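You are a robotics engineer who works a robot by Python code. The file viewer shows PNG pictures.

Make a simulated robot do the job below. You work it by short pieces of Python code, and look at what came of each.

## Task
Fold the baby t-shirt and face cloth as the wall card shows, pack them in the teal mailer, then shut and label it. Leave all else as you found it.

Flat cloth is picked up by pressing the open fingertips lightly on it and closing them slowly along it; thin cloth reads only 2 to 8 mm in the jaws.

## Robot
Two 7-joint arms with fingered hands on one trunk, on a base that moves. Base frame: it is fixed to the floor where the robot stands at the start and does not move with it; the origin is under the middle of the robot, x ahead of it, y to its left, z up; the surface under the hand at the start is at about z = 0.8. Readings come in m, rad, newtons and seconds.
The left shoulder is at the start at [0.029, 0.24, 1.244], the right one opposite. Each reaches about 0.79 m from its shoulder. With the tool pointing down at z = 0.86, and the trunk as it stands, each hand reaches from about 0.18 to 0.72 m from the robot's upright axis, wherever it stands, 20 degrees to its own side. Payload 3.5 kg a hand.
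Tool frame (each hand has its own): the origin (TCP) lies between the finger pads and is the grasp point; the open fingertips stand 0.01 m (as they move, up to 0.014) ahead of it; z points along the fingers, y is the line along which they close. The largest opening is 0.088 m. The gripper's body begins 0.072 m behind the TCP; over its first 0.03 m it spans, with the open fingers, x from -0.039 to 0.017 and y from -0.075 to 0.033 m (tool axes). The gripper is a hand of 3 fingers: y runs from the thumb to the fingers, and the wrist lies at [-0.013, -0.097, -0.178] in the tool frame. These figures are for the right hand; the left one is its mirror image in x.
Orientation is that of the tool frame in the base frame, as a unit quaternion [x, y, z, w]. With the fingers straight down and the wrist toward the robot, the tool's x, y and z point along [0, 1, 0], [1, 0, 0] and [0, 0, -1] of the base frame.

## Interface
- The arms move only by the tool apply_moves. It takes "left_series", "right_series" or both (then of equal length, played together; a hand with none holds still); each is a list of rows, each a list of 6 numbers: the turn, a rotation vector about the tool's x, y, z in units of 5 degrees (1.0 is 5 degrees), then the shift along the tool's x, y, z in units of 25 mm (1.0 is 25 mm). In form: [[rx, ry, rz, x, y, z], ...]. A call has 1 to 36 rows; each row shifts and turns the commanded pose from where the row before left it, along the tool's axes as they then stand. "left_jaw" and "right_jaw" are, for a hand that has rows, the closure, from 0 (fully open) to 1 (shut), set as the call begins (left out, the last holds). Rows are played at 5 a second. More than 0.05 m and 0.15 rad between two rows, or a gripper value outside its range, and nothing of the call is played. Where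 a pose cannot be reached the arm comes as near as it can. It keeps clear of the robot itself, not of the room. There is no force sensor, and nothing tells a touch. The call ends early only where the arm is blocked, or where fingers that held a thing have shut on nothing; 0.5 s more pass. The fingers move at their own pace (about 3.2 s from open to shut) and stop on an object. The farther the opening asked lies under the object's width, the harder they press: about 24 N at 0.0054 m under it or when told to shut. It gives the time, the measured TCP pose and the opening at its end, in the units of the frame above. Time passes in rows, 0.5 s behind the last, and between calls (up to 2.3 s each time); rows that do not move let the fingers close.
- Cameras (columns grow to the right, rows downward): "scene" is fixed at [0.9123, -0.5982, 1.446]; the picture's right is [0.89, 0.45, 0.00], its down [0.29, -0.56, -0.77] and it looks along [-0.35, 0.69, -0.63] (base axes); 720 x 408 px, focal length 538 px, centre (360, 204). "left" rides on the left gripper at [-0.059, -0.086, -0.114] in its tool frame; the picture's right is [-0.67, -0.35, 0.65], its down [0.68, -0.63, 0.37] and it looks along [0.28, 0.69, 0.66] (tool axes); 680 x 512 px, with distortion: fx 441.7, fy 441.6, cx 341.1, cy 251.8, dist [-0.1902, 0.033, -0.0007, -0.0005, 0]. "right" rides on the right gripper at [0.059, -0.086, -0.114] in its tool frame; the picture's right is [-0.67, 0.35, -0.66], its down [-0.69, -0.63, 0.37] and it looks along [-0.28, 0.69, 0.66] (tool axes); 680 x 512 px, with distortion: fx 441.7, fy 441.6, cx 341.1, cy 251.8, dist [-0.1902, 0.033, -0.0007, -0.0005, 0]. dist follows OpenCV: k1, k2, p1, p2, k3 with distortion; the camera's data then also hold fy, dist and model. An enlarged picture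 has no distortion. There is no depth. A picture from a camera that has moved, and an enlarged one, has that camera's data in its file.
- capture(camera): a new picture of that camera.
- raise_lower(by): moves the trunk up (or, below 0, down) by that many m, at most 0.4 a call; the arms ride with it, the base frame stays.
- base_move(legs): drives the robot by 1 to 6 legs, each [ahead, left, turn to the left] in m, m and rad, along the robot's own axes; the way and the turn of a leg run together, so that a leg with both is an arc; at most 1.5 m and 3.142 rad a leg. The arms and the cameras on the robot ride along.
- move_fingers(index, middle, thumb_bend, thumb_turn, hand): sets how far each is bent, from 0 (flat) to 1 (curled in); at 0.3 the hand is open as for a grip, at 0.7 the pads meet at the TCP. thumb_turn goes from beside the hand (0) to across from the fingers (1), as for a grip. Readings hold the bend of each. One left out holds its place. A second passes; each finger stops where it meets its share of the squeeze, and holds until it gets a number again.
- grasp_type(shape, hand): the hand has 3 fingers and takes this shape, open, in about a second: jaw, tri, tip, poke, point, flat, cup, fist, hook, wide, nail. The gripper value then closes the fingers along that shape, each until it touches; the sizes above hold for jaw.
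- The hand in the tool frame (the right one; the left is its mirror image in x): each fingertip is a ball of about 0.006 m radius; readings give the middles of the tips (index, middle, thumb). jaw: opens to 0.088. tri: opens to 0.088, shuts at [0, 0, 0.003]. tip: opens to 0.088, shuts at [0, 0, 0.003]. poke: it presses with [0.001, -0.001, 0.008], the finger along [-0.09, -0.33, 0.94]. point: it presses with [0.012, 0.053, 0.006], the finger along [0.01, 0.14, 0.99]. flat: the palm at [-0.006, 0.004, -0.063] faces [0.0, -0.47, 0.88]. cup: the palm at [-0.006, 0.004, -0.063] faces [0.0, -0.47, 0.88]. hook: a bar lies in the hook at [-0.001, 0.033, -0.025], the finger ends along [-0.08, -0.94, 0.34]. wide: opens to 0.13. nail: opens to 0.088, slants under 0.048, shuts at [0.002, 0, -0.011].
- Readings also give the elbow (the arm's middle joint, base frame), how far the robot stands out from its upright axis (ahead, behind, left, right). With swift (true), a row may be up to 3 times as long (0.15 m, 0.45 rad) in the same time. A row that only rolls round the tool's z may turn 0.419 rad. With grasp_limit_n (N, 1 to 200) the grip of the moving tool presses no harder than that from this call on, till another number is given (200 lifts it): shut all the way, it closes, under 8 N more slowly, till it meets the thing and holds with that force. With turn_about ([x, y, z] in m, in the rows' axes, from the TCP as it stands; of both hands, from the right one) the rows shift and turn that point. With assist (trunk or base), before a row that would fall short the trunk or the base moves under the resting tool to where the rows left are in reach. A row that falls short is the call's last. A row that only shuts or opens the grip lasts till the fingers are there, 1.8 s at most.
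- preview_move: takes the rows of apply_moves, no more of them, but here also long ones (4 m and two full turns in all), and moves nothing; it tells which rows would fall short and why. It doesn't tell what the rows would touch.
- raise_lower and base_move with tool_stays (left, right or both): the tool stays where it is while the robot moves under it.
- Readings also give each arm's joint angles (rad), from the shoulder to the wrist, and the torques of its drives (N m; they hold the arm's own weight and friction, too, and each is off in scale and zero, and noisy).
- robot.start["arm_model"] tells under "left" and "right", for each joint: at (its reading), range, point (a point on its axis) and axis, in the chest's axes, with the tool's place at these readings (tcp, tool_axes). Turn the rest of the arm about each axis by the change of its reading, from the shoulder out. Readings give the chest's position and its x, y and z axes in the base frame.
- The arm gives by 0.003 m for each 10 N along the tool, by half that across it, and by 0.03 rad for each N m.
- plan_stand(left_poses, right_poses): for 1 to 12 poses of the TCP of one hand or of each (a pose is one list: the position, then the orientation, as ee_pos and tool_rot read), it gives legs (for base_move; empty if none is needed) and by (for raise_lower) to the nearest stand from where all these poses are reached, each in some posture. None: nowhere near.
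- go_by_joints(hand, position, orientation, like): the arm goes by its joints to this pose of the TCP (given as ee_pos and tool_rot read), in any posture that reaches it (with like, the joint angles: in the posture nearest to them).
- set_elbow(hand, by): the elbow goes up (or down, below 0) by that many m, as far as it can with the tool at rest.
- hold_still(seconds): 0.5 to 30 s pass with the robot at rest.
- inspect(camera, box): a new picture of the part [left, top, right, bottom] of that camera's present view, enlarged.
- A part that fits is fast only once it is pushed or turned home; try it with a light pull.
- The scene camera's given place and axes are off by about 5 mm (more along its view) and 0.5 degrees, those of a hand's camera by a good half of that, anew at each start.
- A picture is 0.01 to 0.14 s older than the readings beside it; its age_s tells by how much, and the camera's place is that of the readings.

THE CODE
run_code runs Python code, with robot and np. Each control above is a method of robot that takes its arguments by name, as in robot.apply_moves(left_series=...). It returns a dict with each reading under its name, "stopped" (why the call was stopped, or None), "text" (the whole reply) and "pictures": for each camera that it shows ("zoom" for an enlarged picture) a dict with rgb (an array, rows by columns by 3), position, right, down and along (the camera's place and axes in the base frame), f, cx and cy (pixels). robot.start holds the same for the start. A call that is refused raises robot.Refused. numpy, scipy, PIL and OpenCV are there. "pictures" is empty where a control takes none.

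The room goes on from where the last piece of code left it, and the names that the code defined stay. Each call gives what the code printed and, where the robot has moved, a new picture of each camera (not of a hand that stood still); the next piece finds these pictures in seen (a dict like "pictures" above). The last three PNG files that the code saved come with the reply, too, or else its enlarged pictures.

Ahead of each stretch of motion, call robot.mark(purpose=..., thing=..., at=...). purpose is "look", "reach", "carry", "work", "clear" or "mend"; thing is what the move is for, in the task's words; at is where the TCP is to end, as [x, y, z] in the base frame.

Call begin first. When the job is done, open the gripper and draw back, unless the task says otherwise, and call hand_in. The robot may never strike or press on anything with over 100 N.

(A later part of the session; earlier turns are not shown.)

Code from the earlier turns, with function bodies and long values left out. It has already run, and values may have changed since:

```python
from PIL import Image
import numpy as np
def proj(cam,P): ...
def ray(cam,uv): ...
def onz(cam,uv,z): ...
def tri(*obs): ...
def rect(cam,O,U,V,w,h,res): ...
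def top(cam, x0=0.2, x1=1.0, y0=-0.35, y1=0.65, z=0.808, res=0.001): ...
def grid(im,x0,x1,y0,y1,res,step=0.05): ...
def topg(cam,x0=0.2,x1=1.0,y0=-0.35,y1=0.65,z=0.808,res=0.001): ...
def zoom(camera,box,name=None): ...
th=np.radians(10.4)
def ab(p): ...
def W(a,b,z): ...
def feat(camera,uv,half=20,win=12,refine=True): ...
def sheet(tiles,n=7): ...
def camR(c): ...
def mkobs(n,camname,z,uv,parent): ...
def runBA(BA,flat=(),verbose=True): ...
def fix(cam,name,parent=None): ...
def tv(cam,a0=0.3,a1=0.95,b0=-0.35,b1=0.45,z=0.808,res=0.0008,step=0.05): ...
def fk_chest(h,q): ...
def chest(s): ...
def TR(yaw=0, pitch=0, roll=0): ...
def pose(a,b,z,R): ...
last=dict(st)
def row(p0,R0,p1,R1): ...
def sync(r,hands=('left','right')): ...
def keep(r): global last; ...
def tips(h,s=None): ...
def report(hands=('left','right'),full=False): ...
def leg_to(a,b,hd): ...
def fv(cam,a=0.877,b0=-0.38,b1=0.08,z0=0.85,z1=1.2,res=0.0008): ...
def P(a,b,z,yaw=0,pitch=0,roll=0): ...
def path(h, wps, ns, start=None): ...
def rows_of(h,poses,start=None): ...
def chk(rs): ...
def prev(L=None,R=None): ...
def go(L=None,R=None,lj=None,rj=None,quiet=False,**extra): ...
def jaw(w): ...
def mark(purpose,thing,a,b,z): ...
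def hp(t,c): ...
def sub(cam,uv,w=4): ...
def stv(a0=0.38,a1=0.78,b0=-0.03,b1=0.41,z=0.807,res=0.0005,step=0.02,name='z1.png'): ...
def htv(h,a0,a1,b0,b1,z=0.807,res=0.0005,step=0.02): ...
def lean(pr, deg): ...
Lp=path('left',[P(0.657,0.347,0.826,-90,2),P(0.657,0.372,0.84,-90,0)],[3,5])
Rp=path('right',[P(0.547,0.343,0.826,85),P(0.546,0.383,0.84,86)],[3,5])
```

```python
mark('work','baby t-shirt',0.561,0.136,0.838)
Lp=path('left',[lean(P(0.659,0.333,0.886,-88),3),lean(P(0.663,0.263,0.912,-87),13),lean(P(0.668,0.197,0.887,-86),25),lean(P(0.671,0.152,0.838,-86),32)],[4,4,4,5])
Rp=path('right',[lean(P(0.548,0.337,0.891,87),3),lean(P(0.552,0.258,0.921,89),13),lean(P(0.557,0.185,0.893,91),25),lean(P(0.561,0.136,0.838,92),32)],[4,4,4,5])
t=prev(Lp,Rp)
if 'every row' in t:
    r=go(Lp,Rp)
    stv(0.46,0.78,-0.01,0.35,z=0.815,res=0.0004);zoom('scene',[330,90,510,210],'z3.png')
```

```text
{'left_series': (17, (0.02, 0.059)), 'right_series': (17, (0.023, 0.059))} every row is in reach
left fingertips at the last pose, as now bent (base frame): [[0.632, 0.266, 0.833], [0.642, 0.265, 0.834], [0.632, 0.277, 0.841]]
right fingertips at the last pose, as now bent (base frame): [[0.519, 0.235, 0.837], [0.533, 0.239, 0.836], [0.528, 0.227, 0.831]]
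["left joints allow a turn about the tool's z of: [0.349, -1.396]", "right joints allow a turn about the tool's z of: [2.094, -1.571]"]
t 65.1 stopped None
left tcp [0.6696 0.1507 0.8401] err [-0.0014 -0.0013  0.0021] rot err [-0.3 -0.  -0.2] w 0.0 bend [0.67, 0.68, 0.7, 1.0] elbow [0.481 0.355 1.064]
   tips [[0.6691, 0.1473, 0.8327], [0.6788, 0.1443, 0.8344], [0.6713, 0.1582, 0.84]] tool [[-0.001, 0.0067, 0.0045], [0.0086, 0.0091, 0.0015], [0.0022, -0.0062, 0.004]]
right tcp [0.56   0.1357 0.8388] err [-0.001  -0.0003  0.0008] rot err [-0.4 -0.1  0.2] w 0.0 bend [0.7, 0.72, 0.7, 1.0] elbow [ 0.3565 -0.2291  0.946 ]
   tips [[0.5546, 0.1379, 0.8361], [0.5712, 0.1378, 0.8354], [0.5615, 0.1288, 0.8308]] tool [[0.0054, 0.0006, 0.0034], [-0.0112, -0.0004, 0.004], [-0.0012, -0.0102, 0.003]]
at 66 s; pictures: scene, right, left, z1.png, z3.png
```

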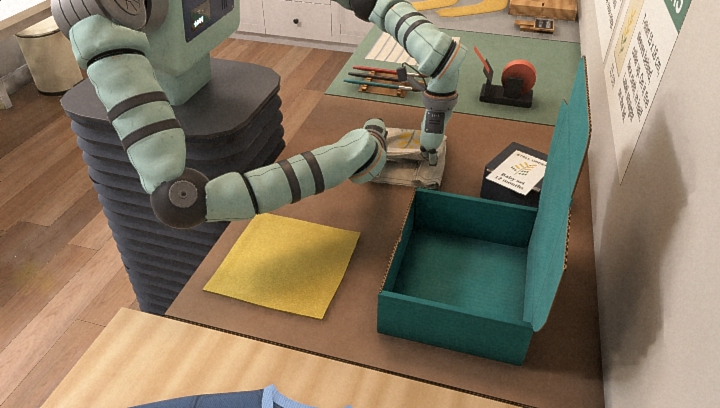

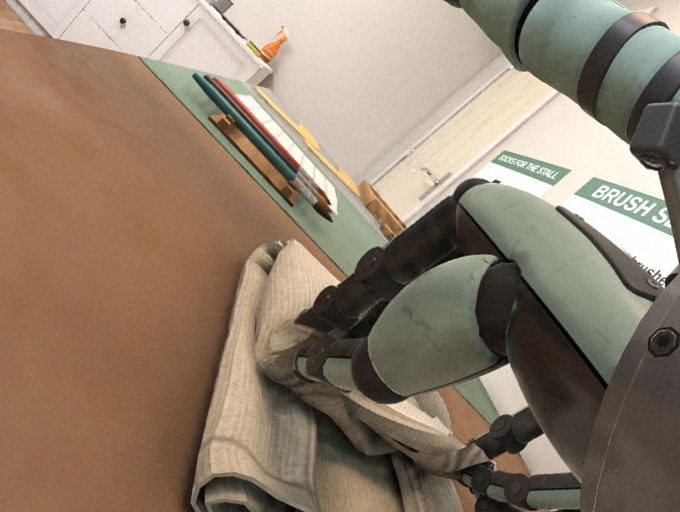

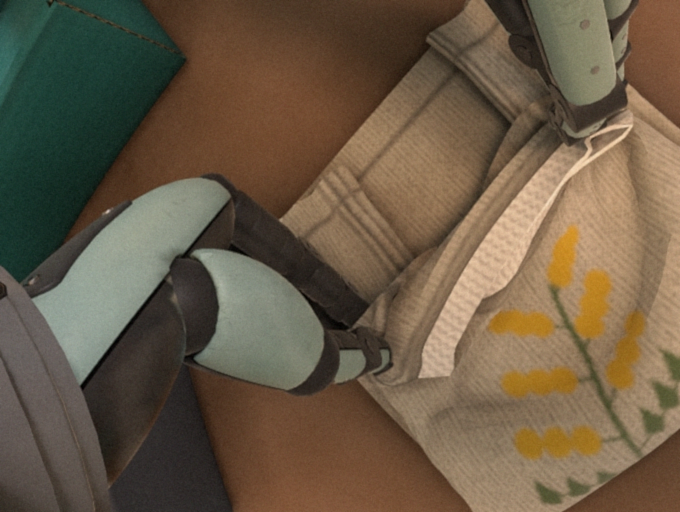

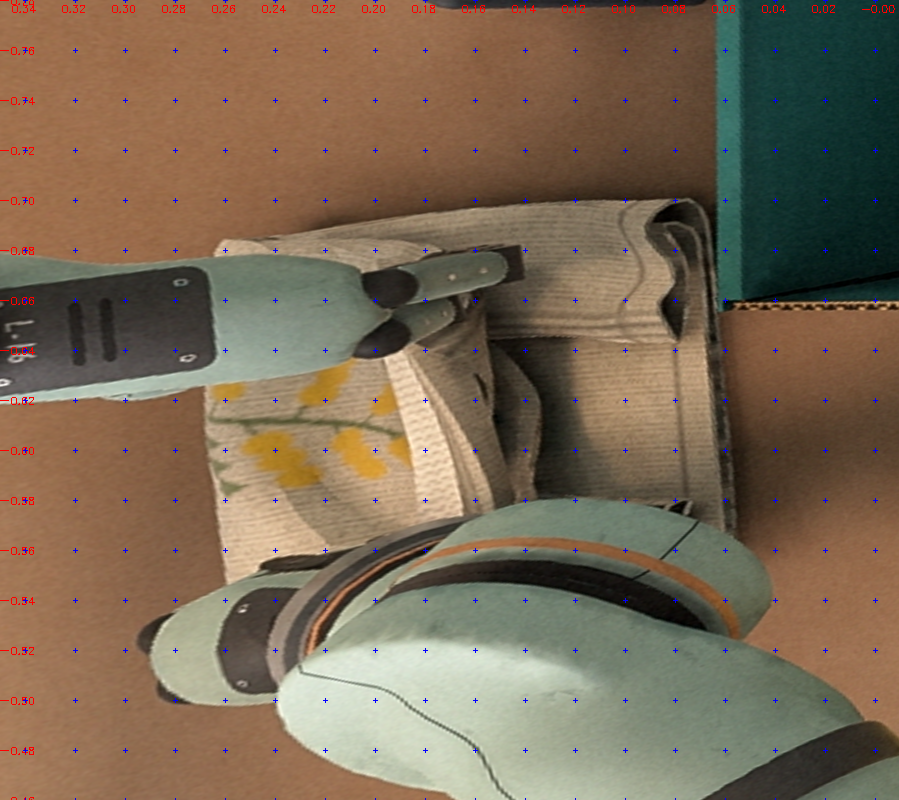

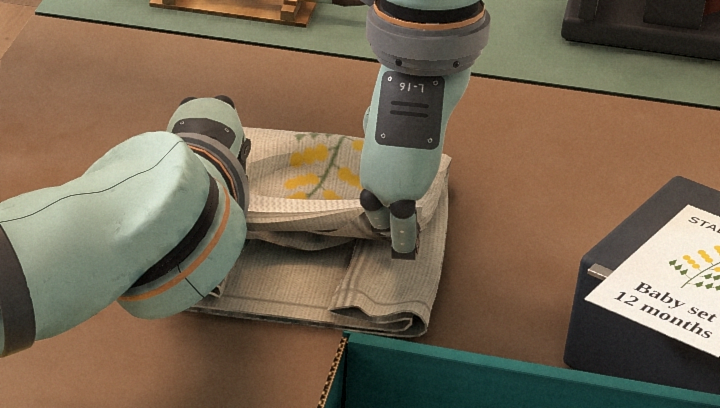

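```python
mark('work','baby t-shirt',0.563,0.108,0.841)
Lp=path('left',[lean(P(0.673,0.122,0.841,-86),50)],[6])
Rp=path('right',[lean(P(0.563,0.108,0.841,92),43)],[6])
t=prev(Lp,Rp)
if 'every row' in t:
    r=go(Lp,Rp)
    stv(0.46,0.78,-0.01,0.35,z=0.815,res=0.0004);zoom('scene',[330,90,510,210],'z3.png')
    Image.fromarray(htv('left',0.5,0.74,0.02,0.30,0.815,0.0003)).save('z2.png')
```

```text
{'left_series': (6, (0.006, 0.067)), 'right_series': (6, (0.006, 0.041))} every row is in reach
left fingertips at the last pose, as now bent (base frame): [[0.639, 0.239, 0.835], [0.649, 0.238, 0.835], [0.639, 0.247, 0.846]]
right fingertips at the last pose, as now bent (base frame): [[0.527, 0.208, 0.841], [0.544, 0.211, 0.839], [0.536, 0.202, 0.833]]
["left joints allow a turn about the tool's z of: [0.0, 0.0]", "right joints allow a turn about the tool's z of: [0.698, -1.396]"]
t 67.7 stopped None
left tcp [0.673  0.1215 0.8421] err [-0.     -0.0005  0.0011] rot err [-1.6 -0.3 -0. ] w 0.0 bend [0.68, 0.68, 0.7, 1.0] elbow [0.4485 0.2166 1.103 ]
   tips [[0.6725, 0.1204, 0.8341], [0.6822, 0.117, 0.8348], [0.6747, 0.1287, 0.8442]] tool [[-0.001, 0.0067, 0.0045], [0.0086, 0.0091, 0.0015], [0.0022, -0.0062, 0.004]]
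right tcp [0.5617 0.107  0.842 ] err [-0.0013 -0.001   0.001 ] rot err [-0.2  0.2  0.1] w 0.0 bend [0.7, 0.72, 0.7, 1.0] elbow [ 0.3289 -0.2301  0.929 ]
   tips [[0.5563, 0.1096, 0.8398], [0.5729, 0.1097, 0.839], [0.5633, 0.1016, 0.8329]] tool [[0.0054, 0.0006, 0.0034], [-0.0112, -0.0004, 0.004], [-0.0012, -0.0102, 0.003]]
at 68 s; pictures: scene, right, left, z1.png, z3.png, z2.png
```

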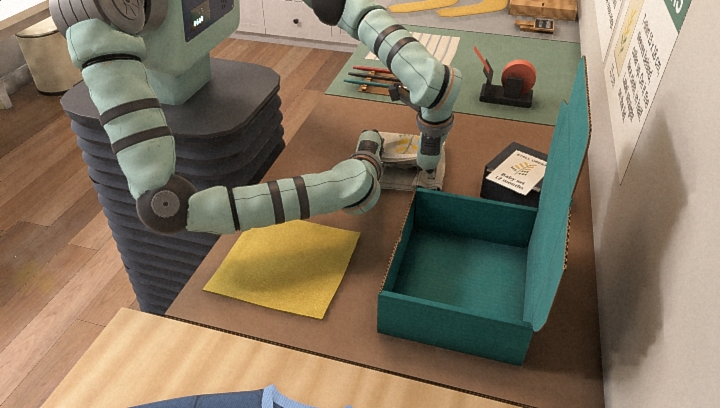

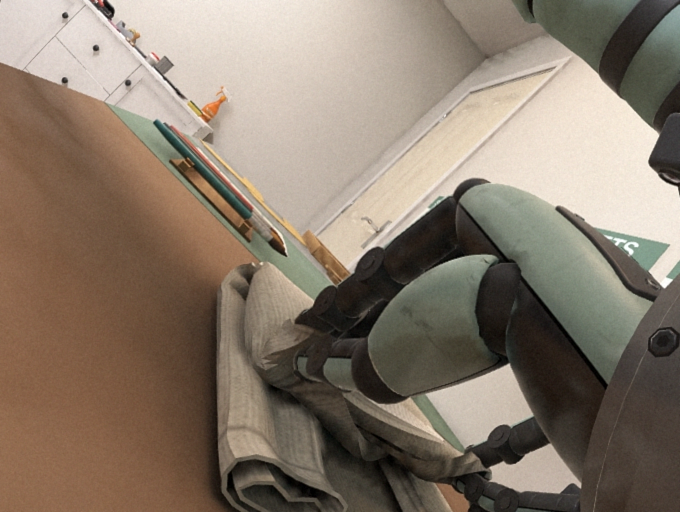

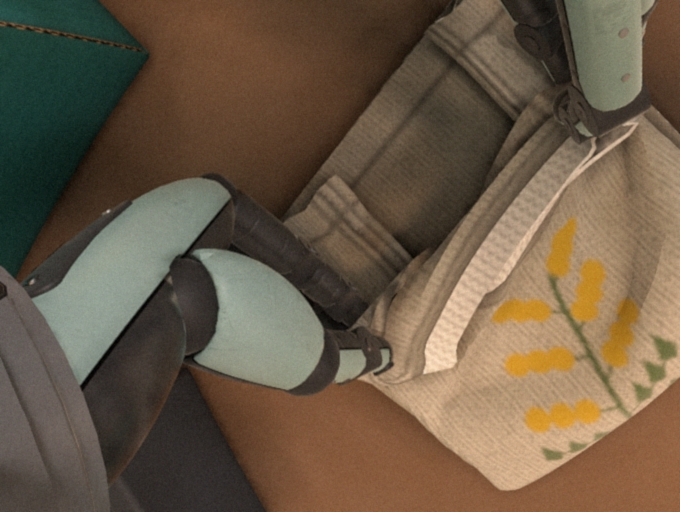

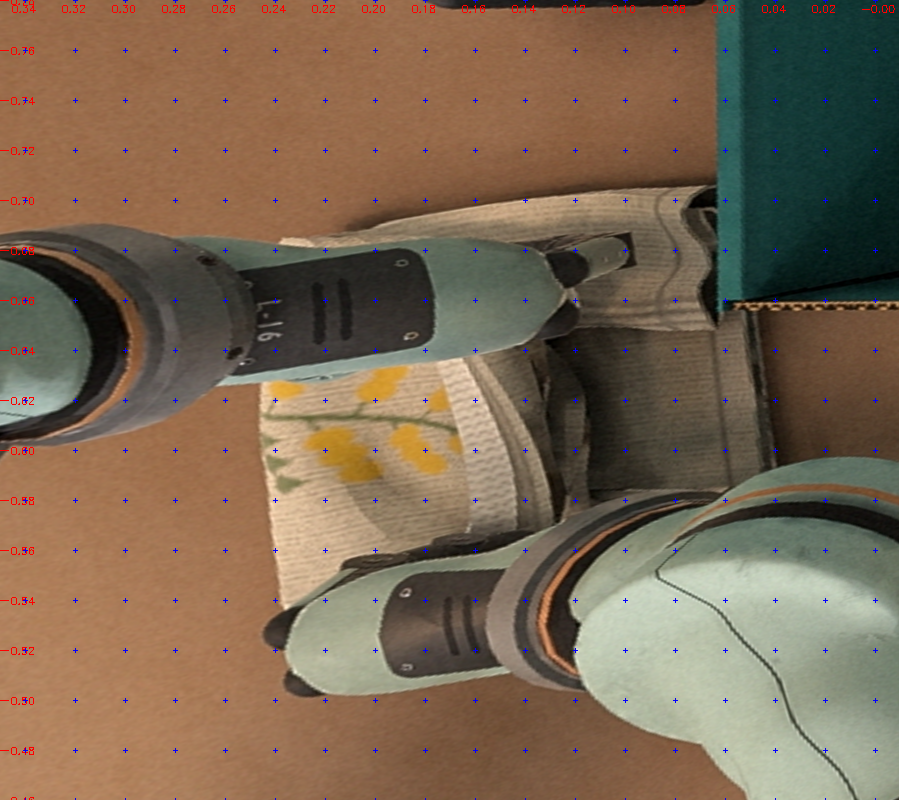

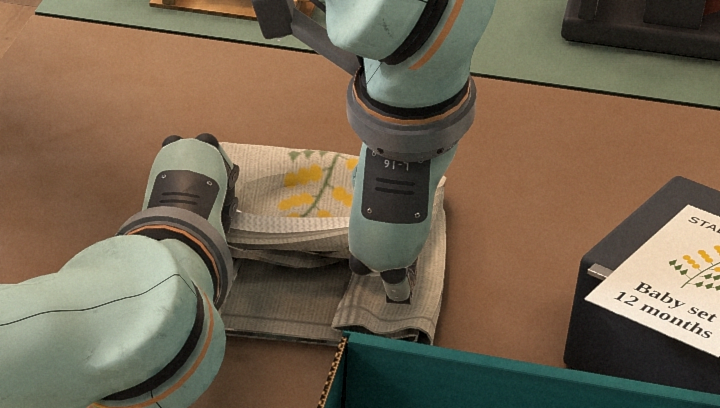

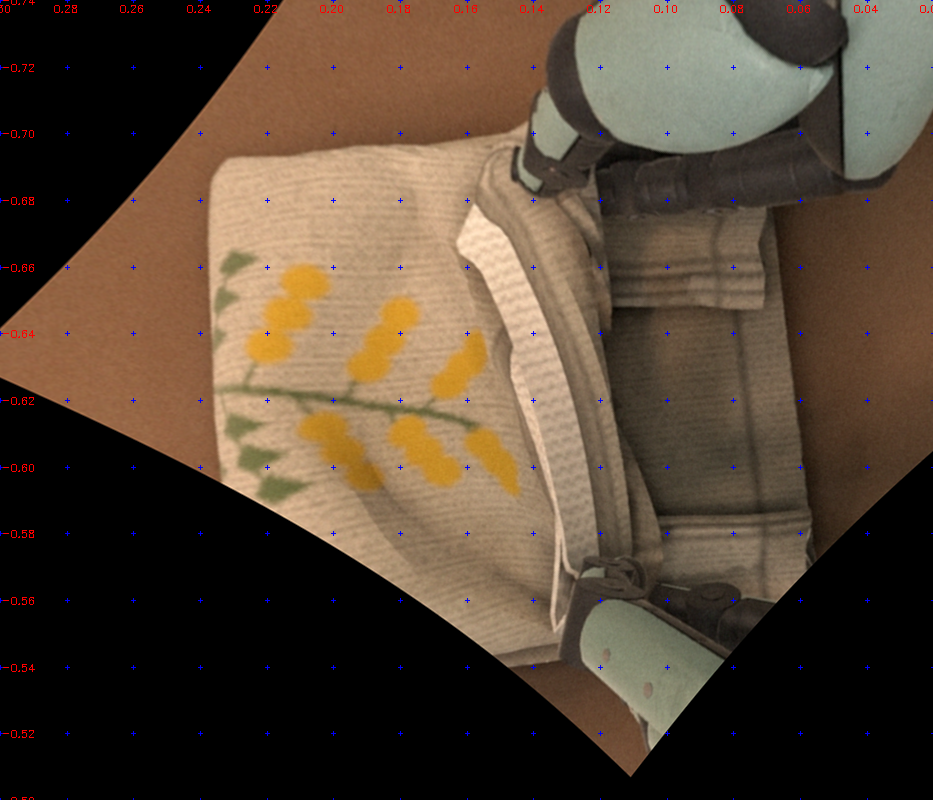

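```python
mark('clear','baby t-shirt',0.565,0.03,0.87)
Lp=path('left',[lean(P(0.674,0.118,0.844,-86),46),lean(P(0.675,0.104,0.840,-86),12),lean(P(0.678,0.06,0.838,-86),0),P(0.672,0.052,0.875,-84)],[2,6,5,3])
Rp=path('right',[lean(P(0.563,0.104,0.844,92),40),lean(P(0.564,0.09,0.840,92),10),lean(P(0.567,0.046,0.838,92),0),P(0.556,0.02,0.875,80)],[2,6,5,3])
t=prev(Lp,Rp)
if 'every row' in t:
    r=go(Lp,Rp,lj=jaw(0.026),rj=jaw(0.026))
    stv(0.46,0.78,-0.01,0.35,z=0.815,res=0.0004);zoom('scene',[330,90,510,210],'z3.png')
    Image.fromarray(htv('left',0.5,0.74,0.0,0.28,0.815,0.0003)).save('z2.png')
```

```text
{'left_series': (16, (0.017, 0.12)), 'right_series': (16, (0.02, 0.108))} every row is in reach
left fingertips at the last pose, as now bent (base frame): [[0.651, 0.167, 0.875], [0.661, 0.168, 0.877], [0.65, 0.181, 0.876]]
right fingertips at the last pose, as now bent (base frame): [[0.536, 0.12, 0.873], [0.553, 0.118, 0.872], [0.543, 0.109, 0.873]]
["left joints allow a turn about the tool's z of: [0.524, -2.094]", "right joints allow a turn about the tool's z of: [1.745, -1.92]"]
t 72.1 stopped None
left tcp [0.6703 0.0539 0.879 ] err [-0.0017  0.0019  0.004 ] rot err [-1.5 -0.2  0.3] w 0.0245 bend [0.58, 0.58, 0.59, 1.0] elbow [0.4753 0.3683 1.046 ]
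   tips [[0.6674, 0.0346, 0.8754], [0.6816, 0.0356, 0.8761], [0.6682, 0.0737, 0.8756]] tool [[-0.0048, 0.0188, 0.0041], [0.0094, 0.0192, 0.0034], [-0.0002, -0.02, 0.0029]]
right tcp [0.5546 0.019  0.8753] err [-0.0014 -0.001   0.0003] rot err [-0.3  0.2 -0.1] w 0.0264 bend [0.58, 0.58, 0.58, 1.0] elbow [ 0.379  -0.3115  1.057 ]
   tips [[0.5524, 0.0384, 0.8727], [0.5666, 0.0351, 0.8721], [0.5508, -0.0003, 0.8737]] tool [[0.0055, 0.0187, 0.0027], [-0.009, 0.0179, 0.0033], [0.0004, -0.0197, 0.0015]]
at 72 s; pictures: scene, right, left, z1.png, z3.png, z2.png
```

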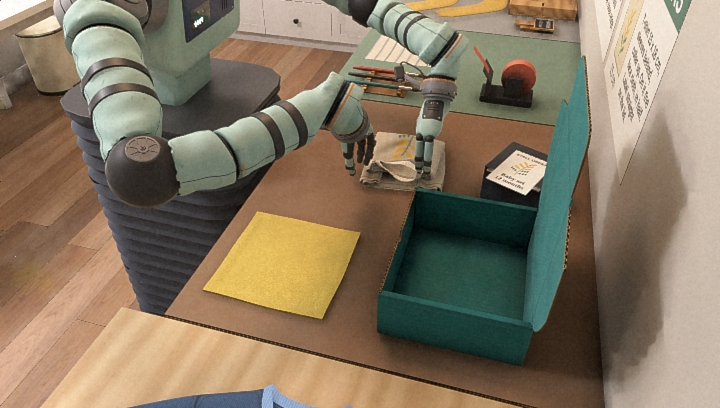

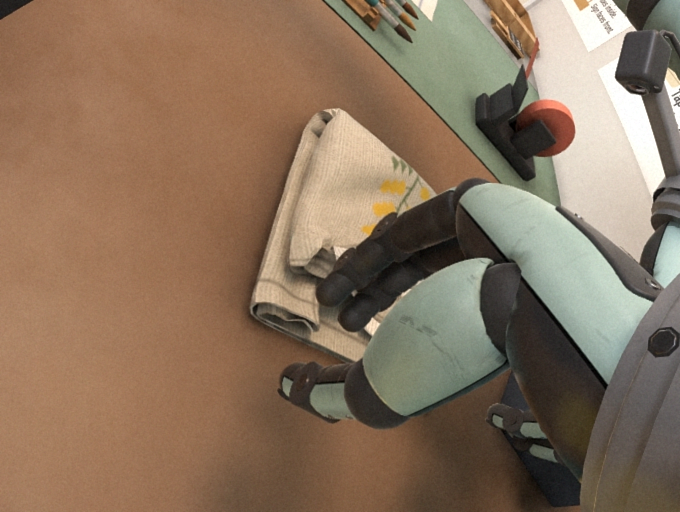

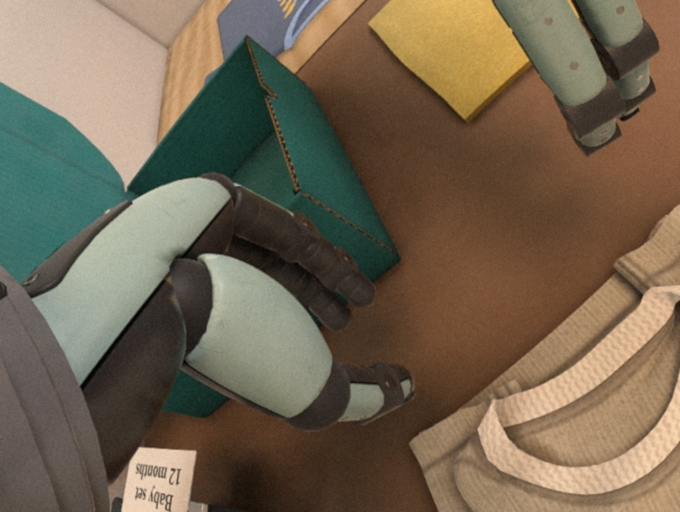

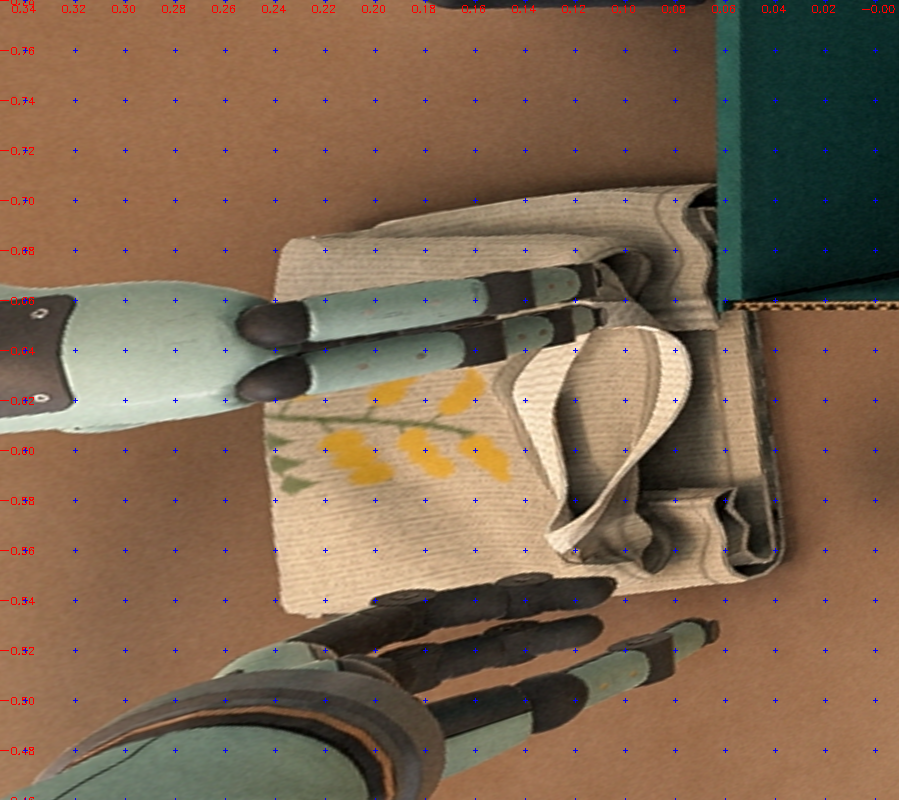

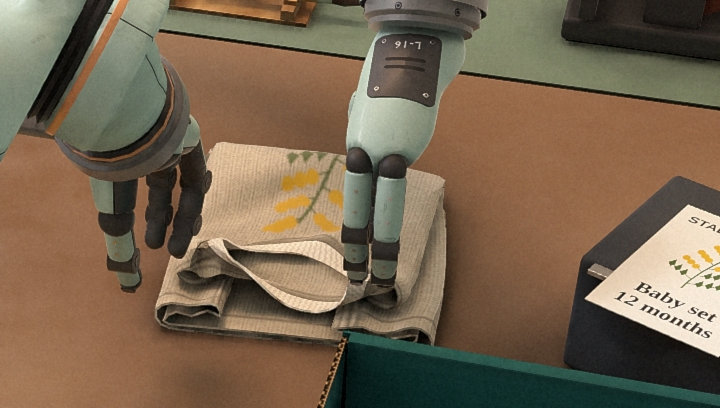

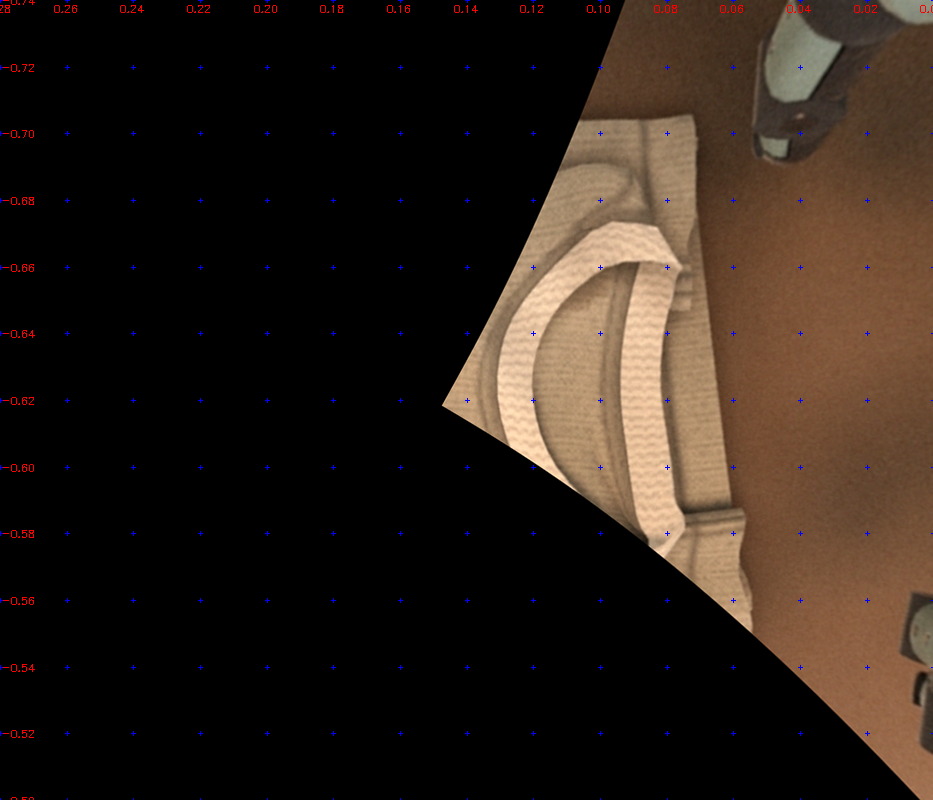

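```python
def shift(ps,da,db): return [(p+W(da,db,0),R) for p,R in ps]
def prevc(L=None,R=None,base=None):
    # preview for another stand by shifting the poses
    x,y,_=last['robot x, y, heading'];cur_=ab([x,y,0]);d=(0,0) if base is None else (cur_[0]-base[0],cur_[1]-base[1])
    kw={}
    if L: kw['left_series']=rows_of('left',shift(L,*d))
    if R: kw['right_series']=rows_of('right',shift(R,*d))
    t=robot.preview_move(**kw)['text'];print(base,'|'.join(l for l in t.split('\n') if 'fingertips' not in l));return t
for base in [(0.04,-0.17),(0.08,-0.15),(0.134,-0.09)]:
  for pit in (25,12):
    L=[P(0.66,-0.0,0.93,-45),P(0.573,-0.097,0.9,-10),P(0.573,-0.097,0.81,-10),P(0.49,-0.097,0.875,-10,pit/2),P(0.42,-0.097,0.825,-10,pit),P(0.375,-0.097,0.822,-10,0)]
    R=[P(0.57,-0.27,0.93,45),P(0.573,-0.265,0.9,10),P(0.573,-0.265,0.81,10),P(0.49,-0.265,0.875,10,pit/2),P(0.42,-0.265,0.825,10,pit),P(0.375,-0.265,0.822,10,0)]
    L[0]=P(base[0]+0.53,base[1]+0.02,0.92,-45);R[0]=P(base[0]+0.46,base[1]-0.12,0.92,45)
    prevc(L,R,base)
```

```text
(0.04, -0.17) every row is in reach
(0.04, -0.17) every row is in reach
(0.08, -0.15) every row is in reach
(0.08, -0.15) every row is in reach
(0.134, -0.09) right hand would fall short: row 4, 5, 6 (row 4: joint 4 at its end (1 is at the shoulder); short by 0.016 m and 0.035 rad; the last pose is in reach with the trunk moved by 0.05 m; with assist the robot looks for a place from which the rows are in reach)
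(0.134, -0.09) right hand would fall short: row 4, 5, 6 (row 4: joint 4 at its end (1 is at the shoulder); short by 0.009 m and 0.017 rad; the last pose is in reach with the trunk moved by 0.05 m; with assist the robot looks for a place from which the rows are in reach)
at 72 s; pictures: scene
```

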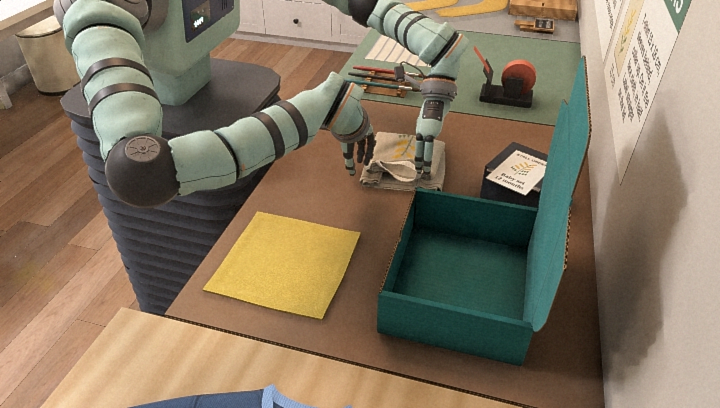

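```python
mark('reach','face cloth',0.573,-0.265,0.91)
Lp=path('left',[P(0.66,0.14,0.905,-50),P(0.647,0.206,0.91,-10)],[6,6])
Rp=path('right',[P(0.59,0.015,0.90,50),P(0.647,0.038,0.91,10)],[6,6])
r=go(Lp,Rp,lj=jaw(0.028),rj=jaw(0.028),quiet=True)
Sh=zoom('scene',[340,105,470,205],'z1.png')
Image.fromarray(np.hstack([htv('left',0.5,0.74,0.02,0.28,0.815,0.0005),htv('right',0.5,0.74,0.02,0.28,0.815,0.0005)])).save('z2.png')
r=keep(robot.base_move(legs=[leg_to(0.06,-0.16,th)]));sync(r);report(full=True)
stv(0.34,0.70,-0.34,0.28,z=0.806,res=0.0006,name='z3.png')
```

```text
["left joints allow a turn about the tool's z of: [2.967, -0.873]", "right joints allow a turn about the tool's z of: [0.873, -2.793]"]
t 77.7 stopped None
left tcp [ 0.5703 -0.0954  0.9104] err [0. 0. 0.] rot err [0. 0. 0.] w 0.0264 bend [0.57, 0.57, 0.58, 1.0] elbow [0.364  0.1996 1.037 ]
   tips [[0.5894, -0.1043, 0.9068], [0.5919, -0.09, 0.9064], [0.5495, -0.0919, 0.9072]] tool [[-0.0053, 0.0203, 0.0039], [0.0093, 0.0202, 0.0039], [-0.0002, -0.0212, 0.0031]]
   q [1.026, 0.682, -0.901, 1.92, 1.134, -1.752, 1.604] tau [12.11, 2.66, 5.62, 1.2, -0.33, 0.1, 0.04]
right tcp [ 0.5703 -0.2675  0.9105] err [0. 0. 0.] rot err [0. 0. 0.] w 0.0276 bend [0.58, 0.58, 0.58, 1.0] elbow [ 0.3564 -0.5565  1.059 ]
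   tips [[0.5878, -0.2589, 0.9078], [0.5917, -0.2734, 0.9081], [0.5495, -0.2712, 0.9078]] tool [[0.0055, 0.0187, 0.0027], [-0.0094, 0.0201, 0.0023], [-0.0001, -0.0211, 0.0027]]
   q [1.051, 0.801, -0.948, 1.955, 1.168, -1.676, 1.587] tau [11.91, 3.71, 5.7, 1.21, -0.22, 0.1, 0.07]
base [ 0.0568 -0.1616  0.    ] 10.255944532841735 chest [ 0.0672 -0.1649  1.1646] [[0.9764, 0.1767, -0.1244], [-0.178, 0.984, 0.0012], [0.1226, 0.021, 0.9922]] [0.57, 0.25, 0.43, 0.46] [-0.241, 0.213]
at 78 s; pictures: scene, right, left, z1.png, z2.png, z3.png
```

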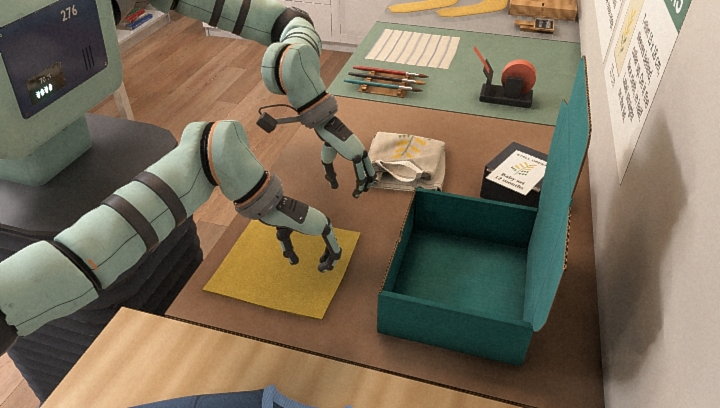

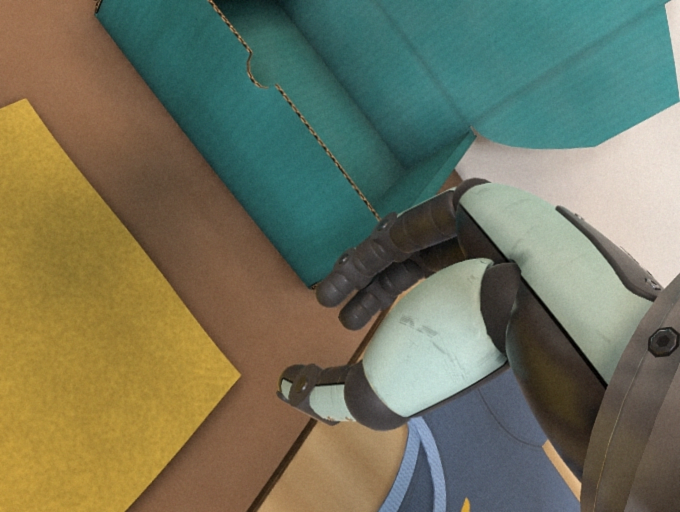

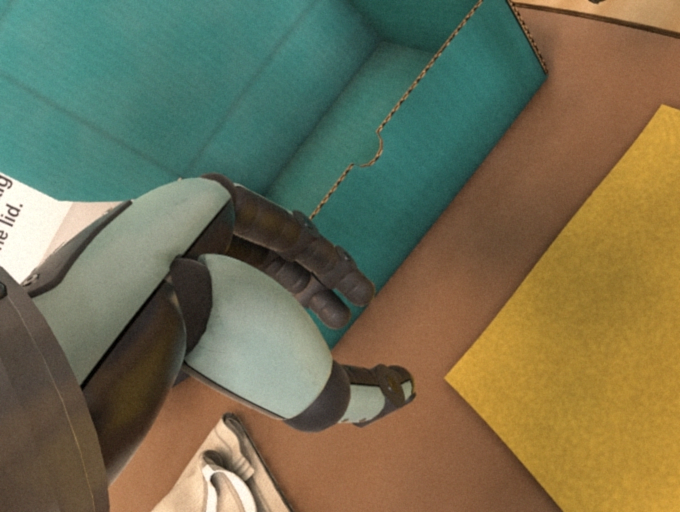

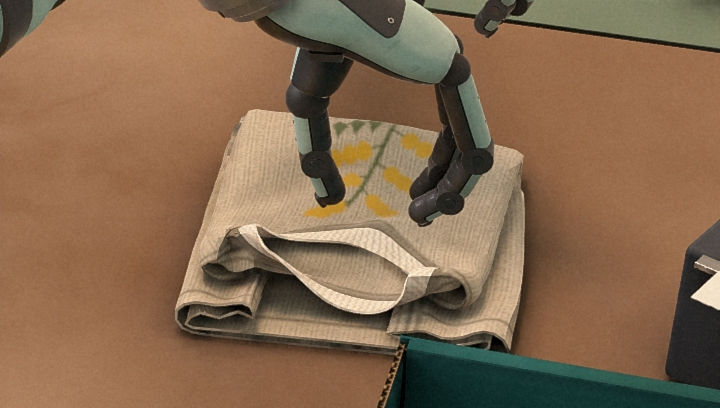

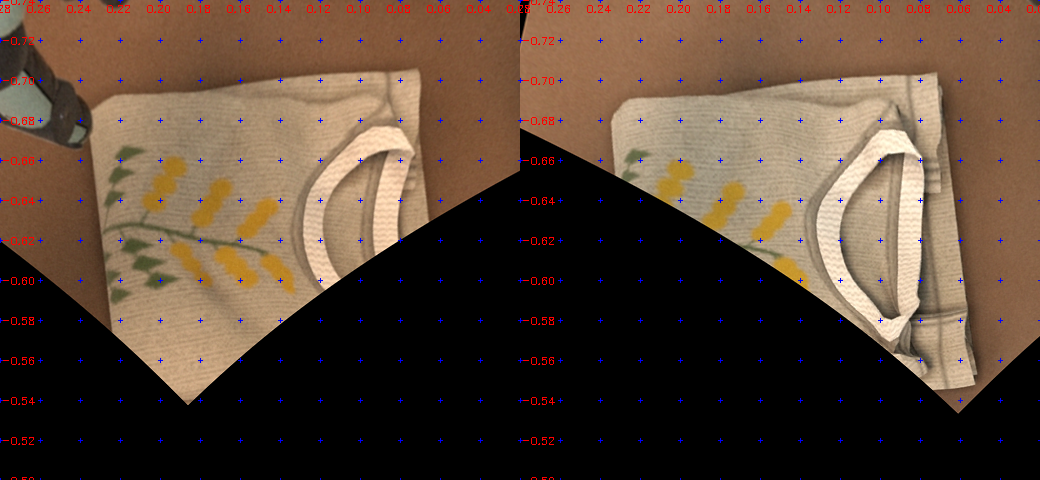

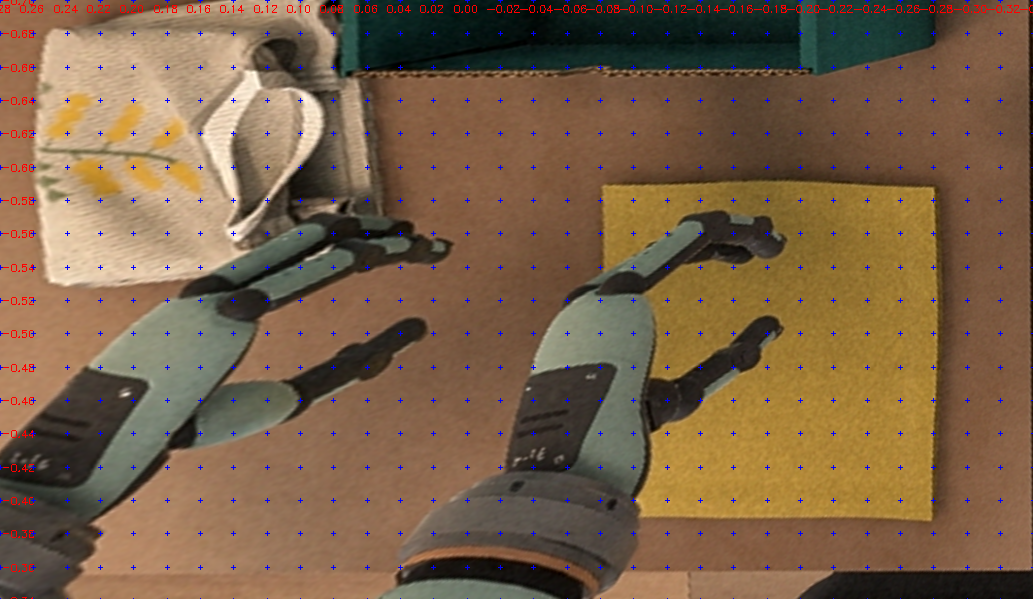

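```python
l,r_=fix(seen['left'],'left'),fix(seen['right'],'right')
print(tri((l,(445,378)),(r_,(26,98))),tri((l,(662,104)),(r_,(241,375))))
print(ab(onz(l,(445,378),0.806)),ab(onz(r_,(241,375),0.806)))
L4,R4=seen['left'],seen['right']
mark('reach','face cloth',0.574,-0.263,0.8085)
Lp=path('left',[P(0.574,-0.099,0.825,-10),P(0.574,-0.099,0.8085,-10)],[5,3])
Rp=path('right',[P(0.574,-0.262,0.825,10),P(0.574,-0.262,0.8085,10)],[5,3])
r=go(Lp,Rp)
zoom('right',[200,210,420,430],'z1.png');zoom('left',[270,230,490,450],'z2.png')
```

```text
(array([0.595 , 0.0255, 0.8051]), [0.0003, 0.0003]) (array([ 0.6306, -0.1705,  0.8055]), [0.0005, 0.0005])
[ 0.5898 -0.0825  0.806 ] [ 0.5886 -0.2813  0.806 ]
["left joints allow a turn about the tool's z of: [2.443, -1.571]", "right joints allow a turn about the tool's z of: [1.745, -2.618]"]
t 79.7 stopped None
left tcp [ 0.5738 -0.0981  0.8114] err [-0.0002  0.0009  0.0029] rot err [0.2 0.  0.2] w 0.0271 bend [0.57, 0.57, 0.57, 1.0] elbow [0.3429 0.1841 0.993 ]
   tips [[0.5928, -0.1069, 0.8074], [0.5955, -0.0927, 0.8076], [0.5529, -0.0934, 0.8095]] tool [[-0.0053, 0.0203, 0.0039], [0.0092, 0.0204, 0.0037], [0.0009, -0.0214, 0.002]]
right tcp [ 0.5736 -0.2611  0.8119] err [-0.0004  0.0009  0.0034] rot err [0. 0. 0.] w 0.0286 bend [0.57, 0.58, 0.57, 1.0] elbow [ 0.3371 -0.5397  1.008 ]
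   tips [[0.5923, -0.2524, 0.8084], [0.595, -0.2669, 0.8096], [0.5545, -0.2645, 0.8097]] tool [[0.0054, 0.02, 0.0035], [-0.0094, 0.0201, 0.0023], [0.0, -0.0194, 0.0022]]
at 80 s; pictures: scene, right, left, z1.png, z2.png
```

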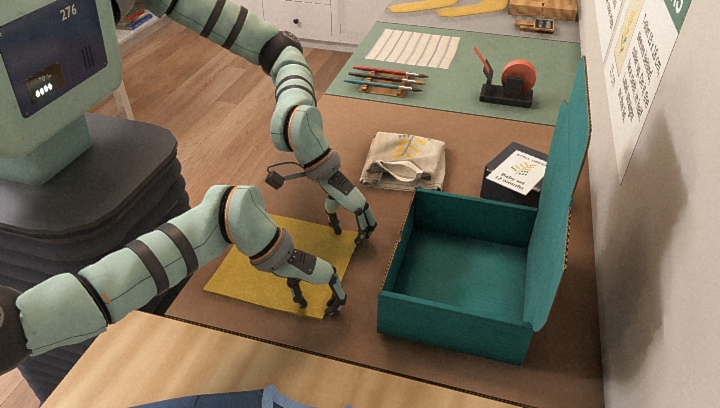

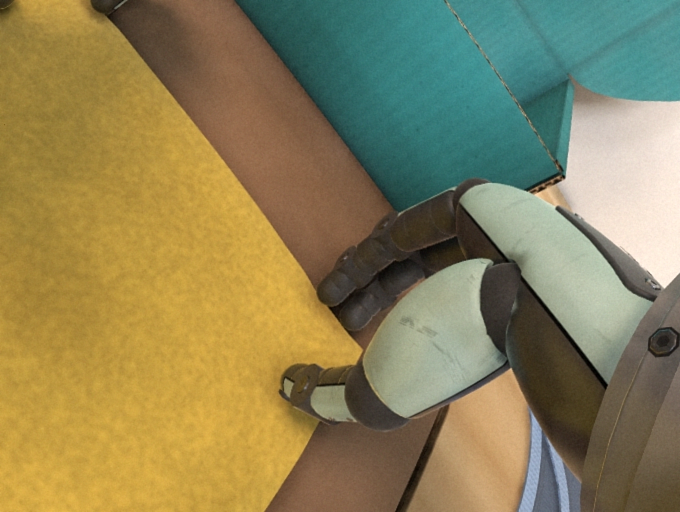

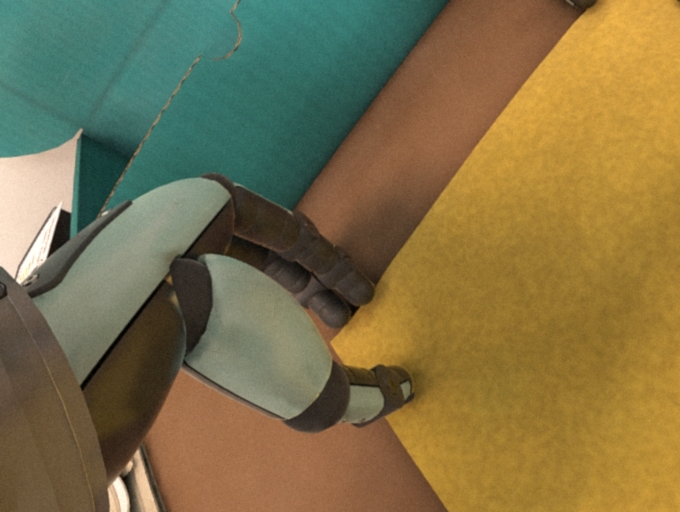

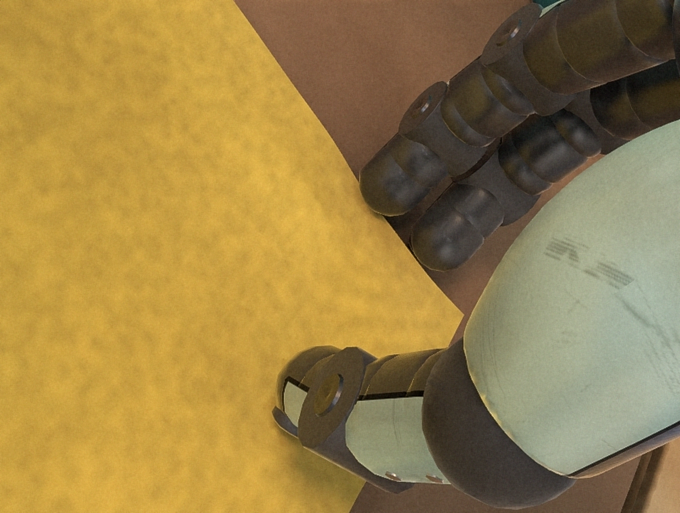

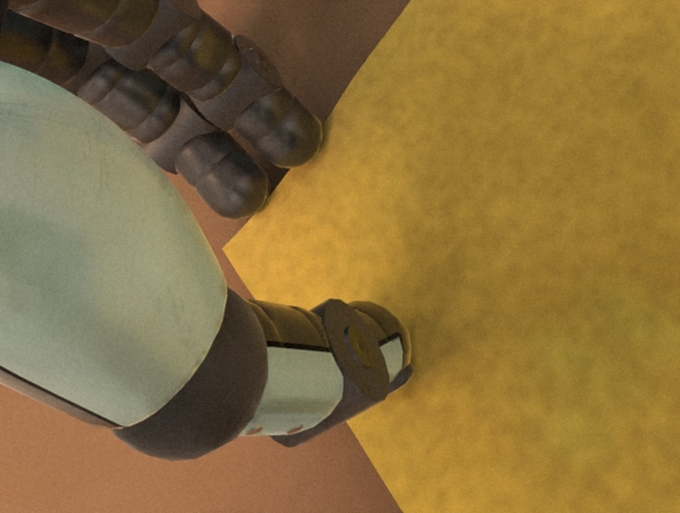

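```python
mark('reach','face cloth',0.564,-0.263,0.8088)
Lp=path('left',[P(0.564,-0.0975,0.8085,-10)],[5]);Lp+=[Lp[-1]]*2
Rp=path('right',[P(0.565,-0.2635,0.8088,10)],[5]);Rp+=[Rp[-1]]*2
r=go(Lp,Rp,lj=1,rj=1)
zoom('right',[200,210,420,430],'z1.png');zoom('left',[270,230,490,450],'z2.png');zoom('scene',[230,200,400,330],'z3.png')
```

```text
["left joints allow a turn about the tool's z of: [2.793, -1.571]", "right joints allow a turn about the tool's z of: [1.571, -4.887]"]
t 81.6 stopped None
left tcp [ 0.5642 -0.0968  0.8119] err [0.0002 0.0007 0.0034] rot err [0.1 0.1 0.2] w 0.0 bend [0.7, 0.71, 0.69, 1.0] elbow [0.3385 0.188  0.99  ]
   tips [[0.5647, -0.1025, 0.8091], [0.5669, -0.0887, 0.8077], [0.5544, -0.0953, 0.8091]] tool [[-0.0055, 0.0015, 0.0028], [0.0085, 0.0012, 0.0042], [-0.0002, -0.0099, 0.0028]]
right tcp [ 0.5651 -0.262   0.8125] err [0.0001 0.0015 0.0037] rot err [-0.1  0.1  0. ] w 0.0 bend [0.7, 0.69, 0.68, 1.0] elbow [ 0.3334 -0.5431  1.006 ]
   tips [[0.5668, -0.2535, 0.8076], [0.5707, -0.27, 0.8076], [0.5549, -0.2615, 0.8092]] tool [[0.0081, 0.0032, 0.0049], [-0.0088, 0.0041, 0.0049], [0.0023, -0.0099, 0.0033]]
at 82 s; pictures: scene, right, left, z1.png, z2.png, z3.png
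```

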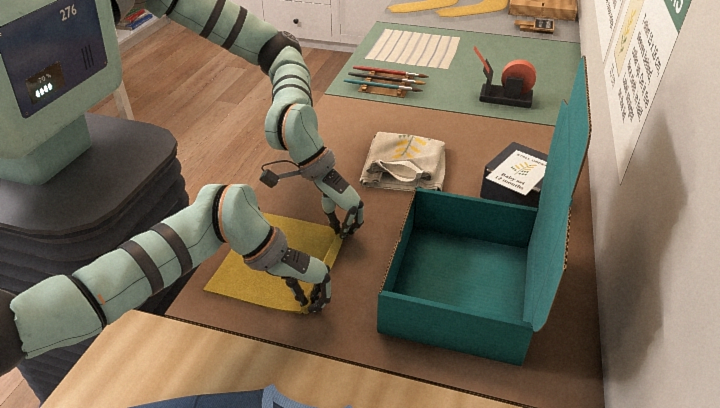

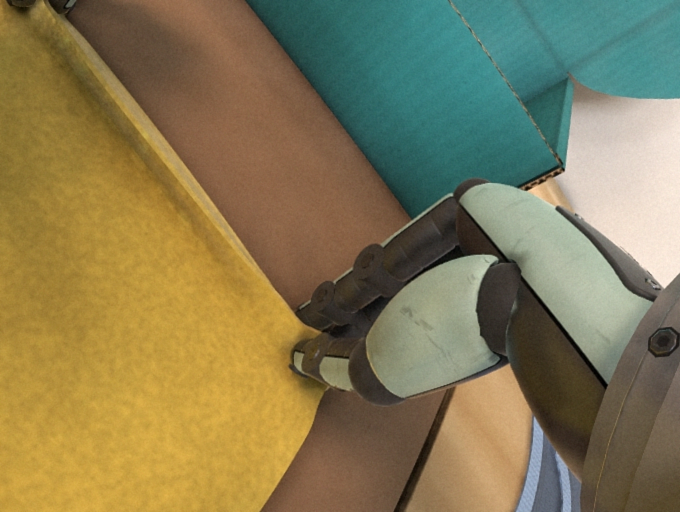

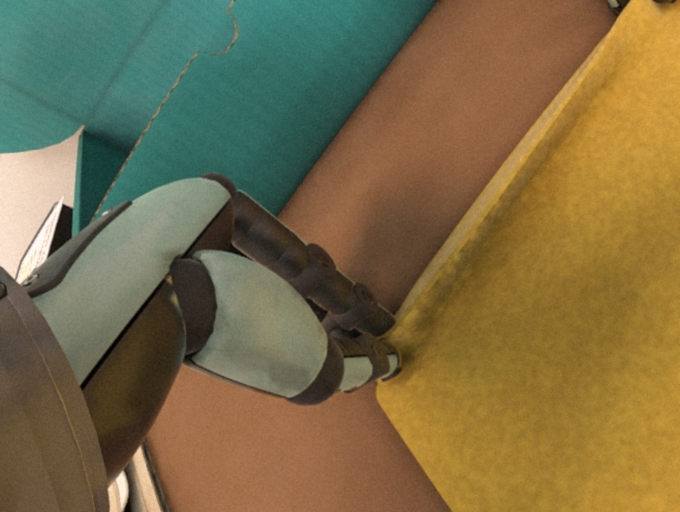

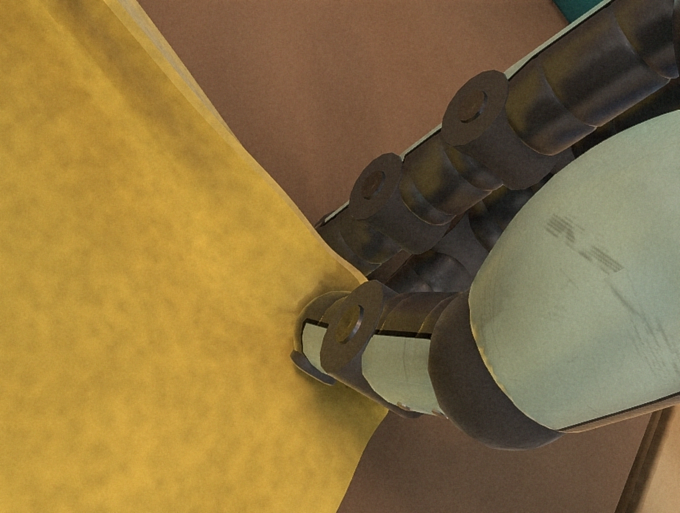

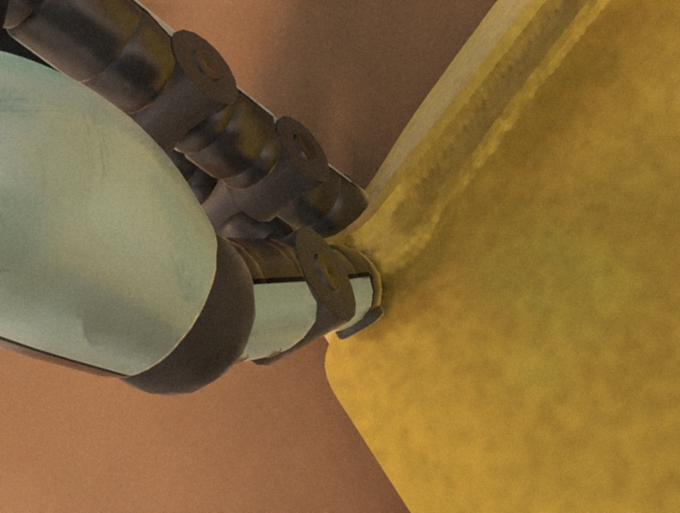

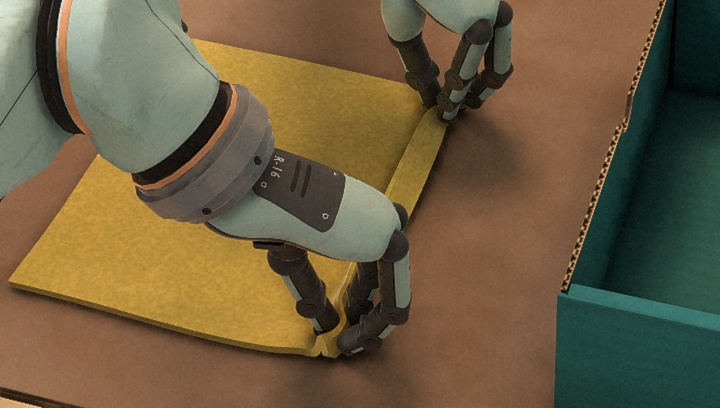

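```python
mark('work','face cloth',0.426,-0.263,0.826)
Lp=path('left',[P(0.54,-0.097,0.846,-10,4),P(0.492,-0.097,0.868,-8,13),P(0.448,-0.097,0.852,-7,22),P(0.426,-0.097,0.826,-7,27)],[4,4,4,4])
Rp=path('right',[P(0.541,-0.2635,0.846,10,4),P(0.493,-0.2635,0.868,8,13),P(0.449,-0.2635,0.852,7,22),P(0.426,-0.2635,0.826,7,27)],[4,4,4,4])
t=prev(Lp,Rp)
if 'every row' in t:
    r=go(Lp,Rp)
    stv(0.34,0.62,-0.34,-0.02,z=0.806,res=0.0004,name='z1.png')
    Image.fromarray(np.hstack([htv('left',0.34,0.56,-0.2,-0.04,0.806,0.0004),htv('right',0.34,0.56,-0.32,-0.16,0.806,0.0004)])).save('z2.png')
    zoom('scene',[180,190,380,330],'z3.png')
```

```text
{'left_series': (16, (0.014, 0.045)), 'right_series': (16, (0.014, 0.045))} every row is in reach
left fingertips at the last pose, as now bent (base frame): [[0.44, -0.024, 0.823], [0.439, -0.01, 0.822], [0.43, -0.019, 0.818]]
right fingertips at the last pose, as now bent (base frame): [[0.468, -0.174, 0.824], [0.473, -0.189, 0.824], [0.46, -0.184, 0.82]]
["left joints allow a turn about the tool's z of: [2.967, -1.222]", "right joints allow a turn about the tool's z of: [1.396, -3.316]"]
t 85.6 stopped None
left tcp [ 0.4259 -0.0961  0.8258] err [-0.0001  0.0009 -0.0002] rot err [ 0.  -0.1 -0.2] w 0.0 bend [0.7, 0.71, 0.69, 1.0] elbow [0.2506 0.2244 0.936 ]
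   tips [[0.4278, -0.1018, 0.824], [0.4305, -0.0885, 0.8217], [0.4192, -0.0946, 0.8195]] tool [[-0.0055, 0.0015, 0.0028], [0.0081, 0.0015, 0.0053], [0.0007, -0.0089, 0.0025]]
right tcp [ 0.4261 -0.262   0.8259] err [ 0.0001  0.0015 -0.0001] rot err [-0.   0.2 -0. ] w 0.0 bend [0.69, 0.71, 0.68, 1.0] elbow [ 0.2379 -0.5815  0.952 ]
   tips [[0.4287, -0.2602, 0.8237], [0.4314, -0.2685, 0.8232], [0.4178, -0.2651, 0.8187]] tool [[0.0015, 0.0015, 0.0032], [-0.0071, 0.0028, 0.0044], [-0.002, -0.0109, 0.0025]]
at 86 s; pictures: scene, right, left, z1.png, z2.png, z3.png
```

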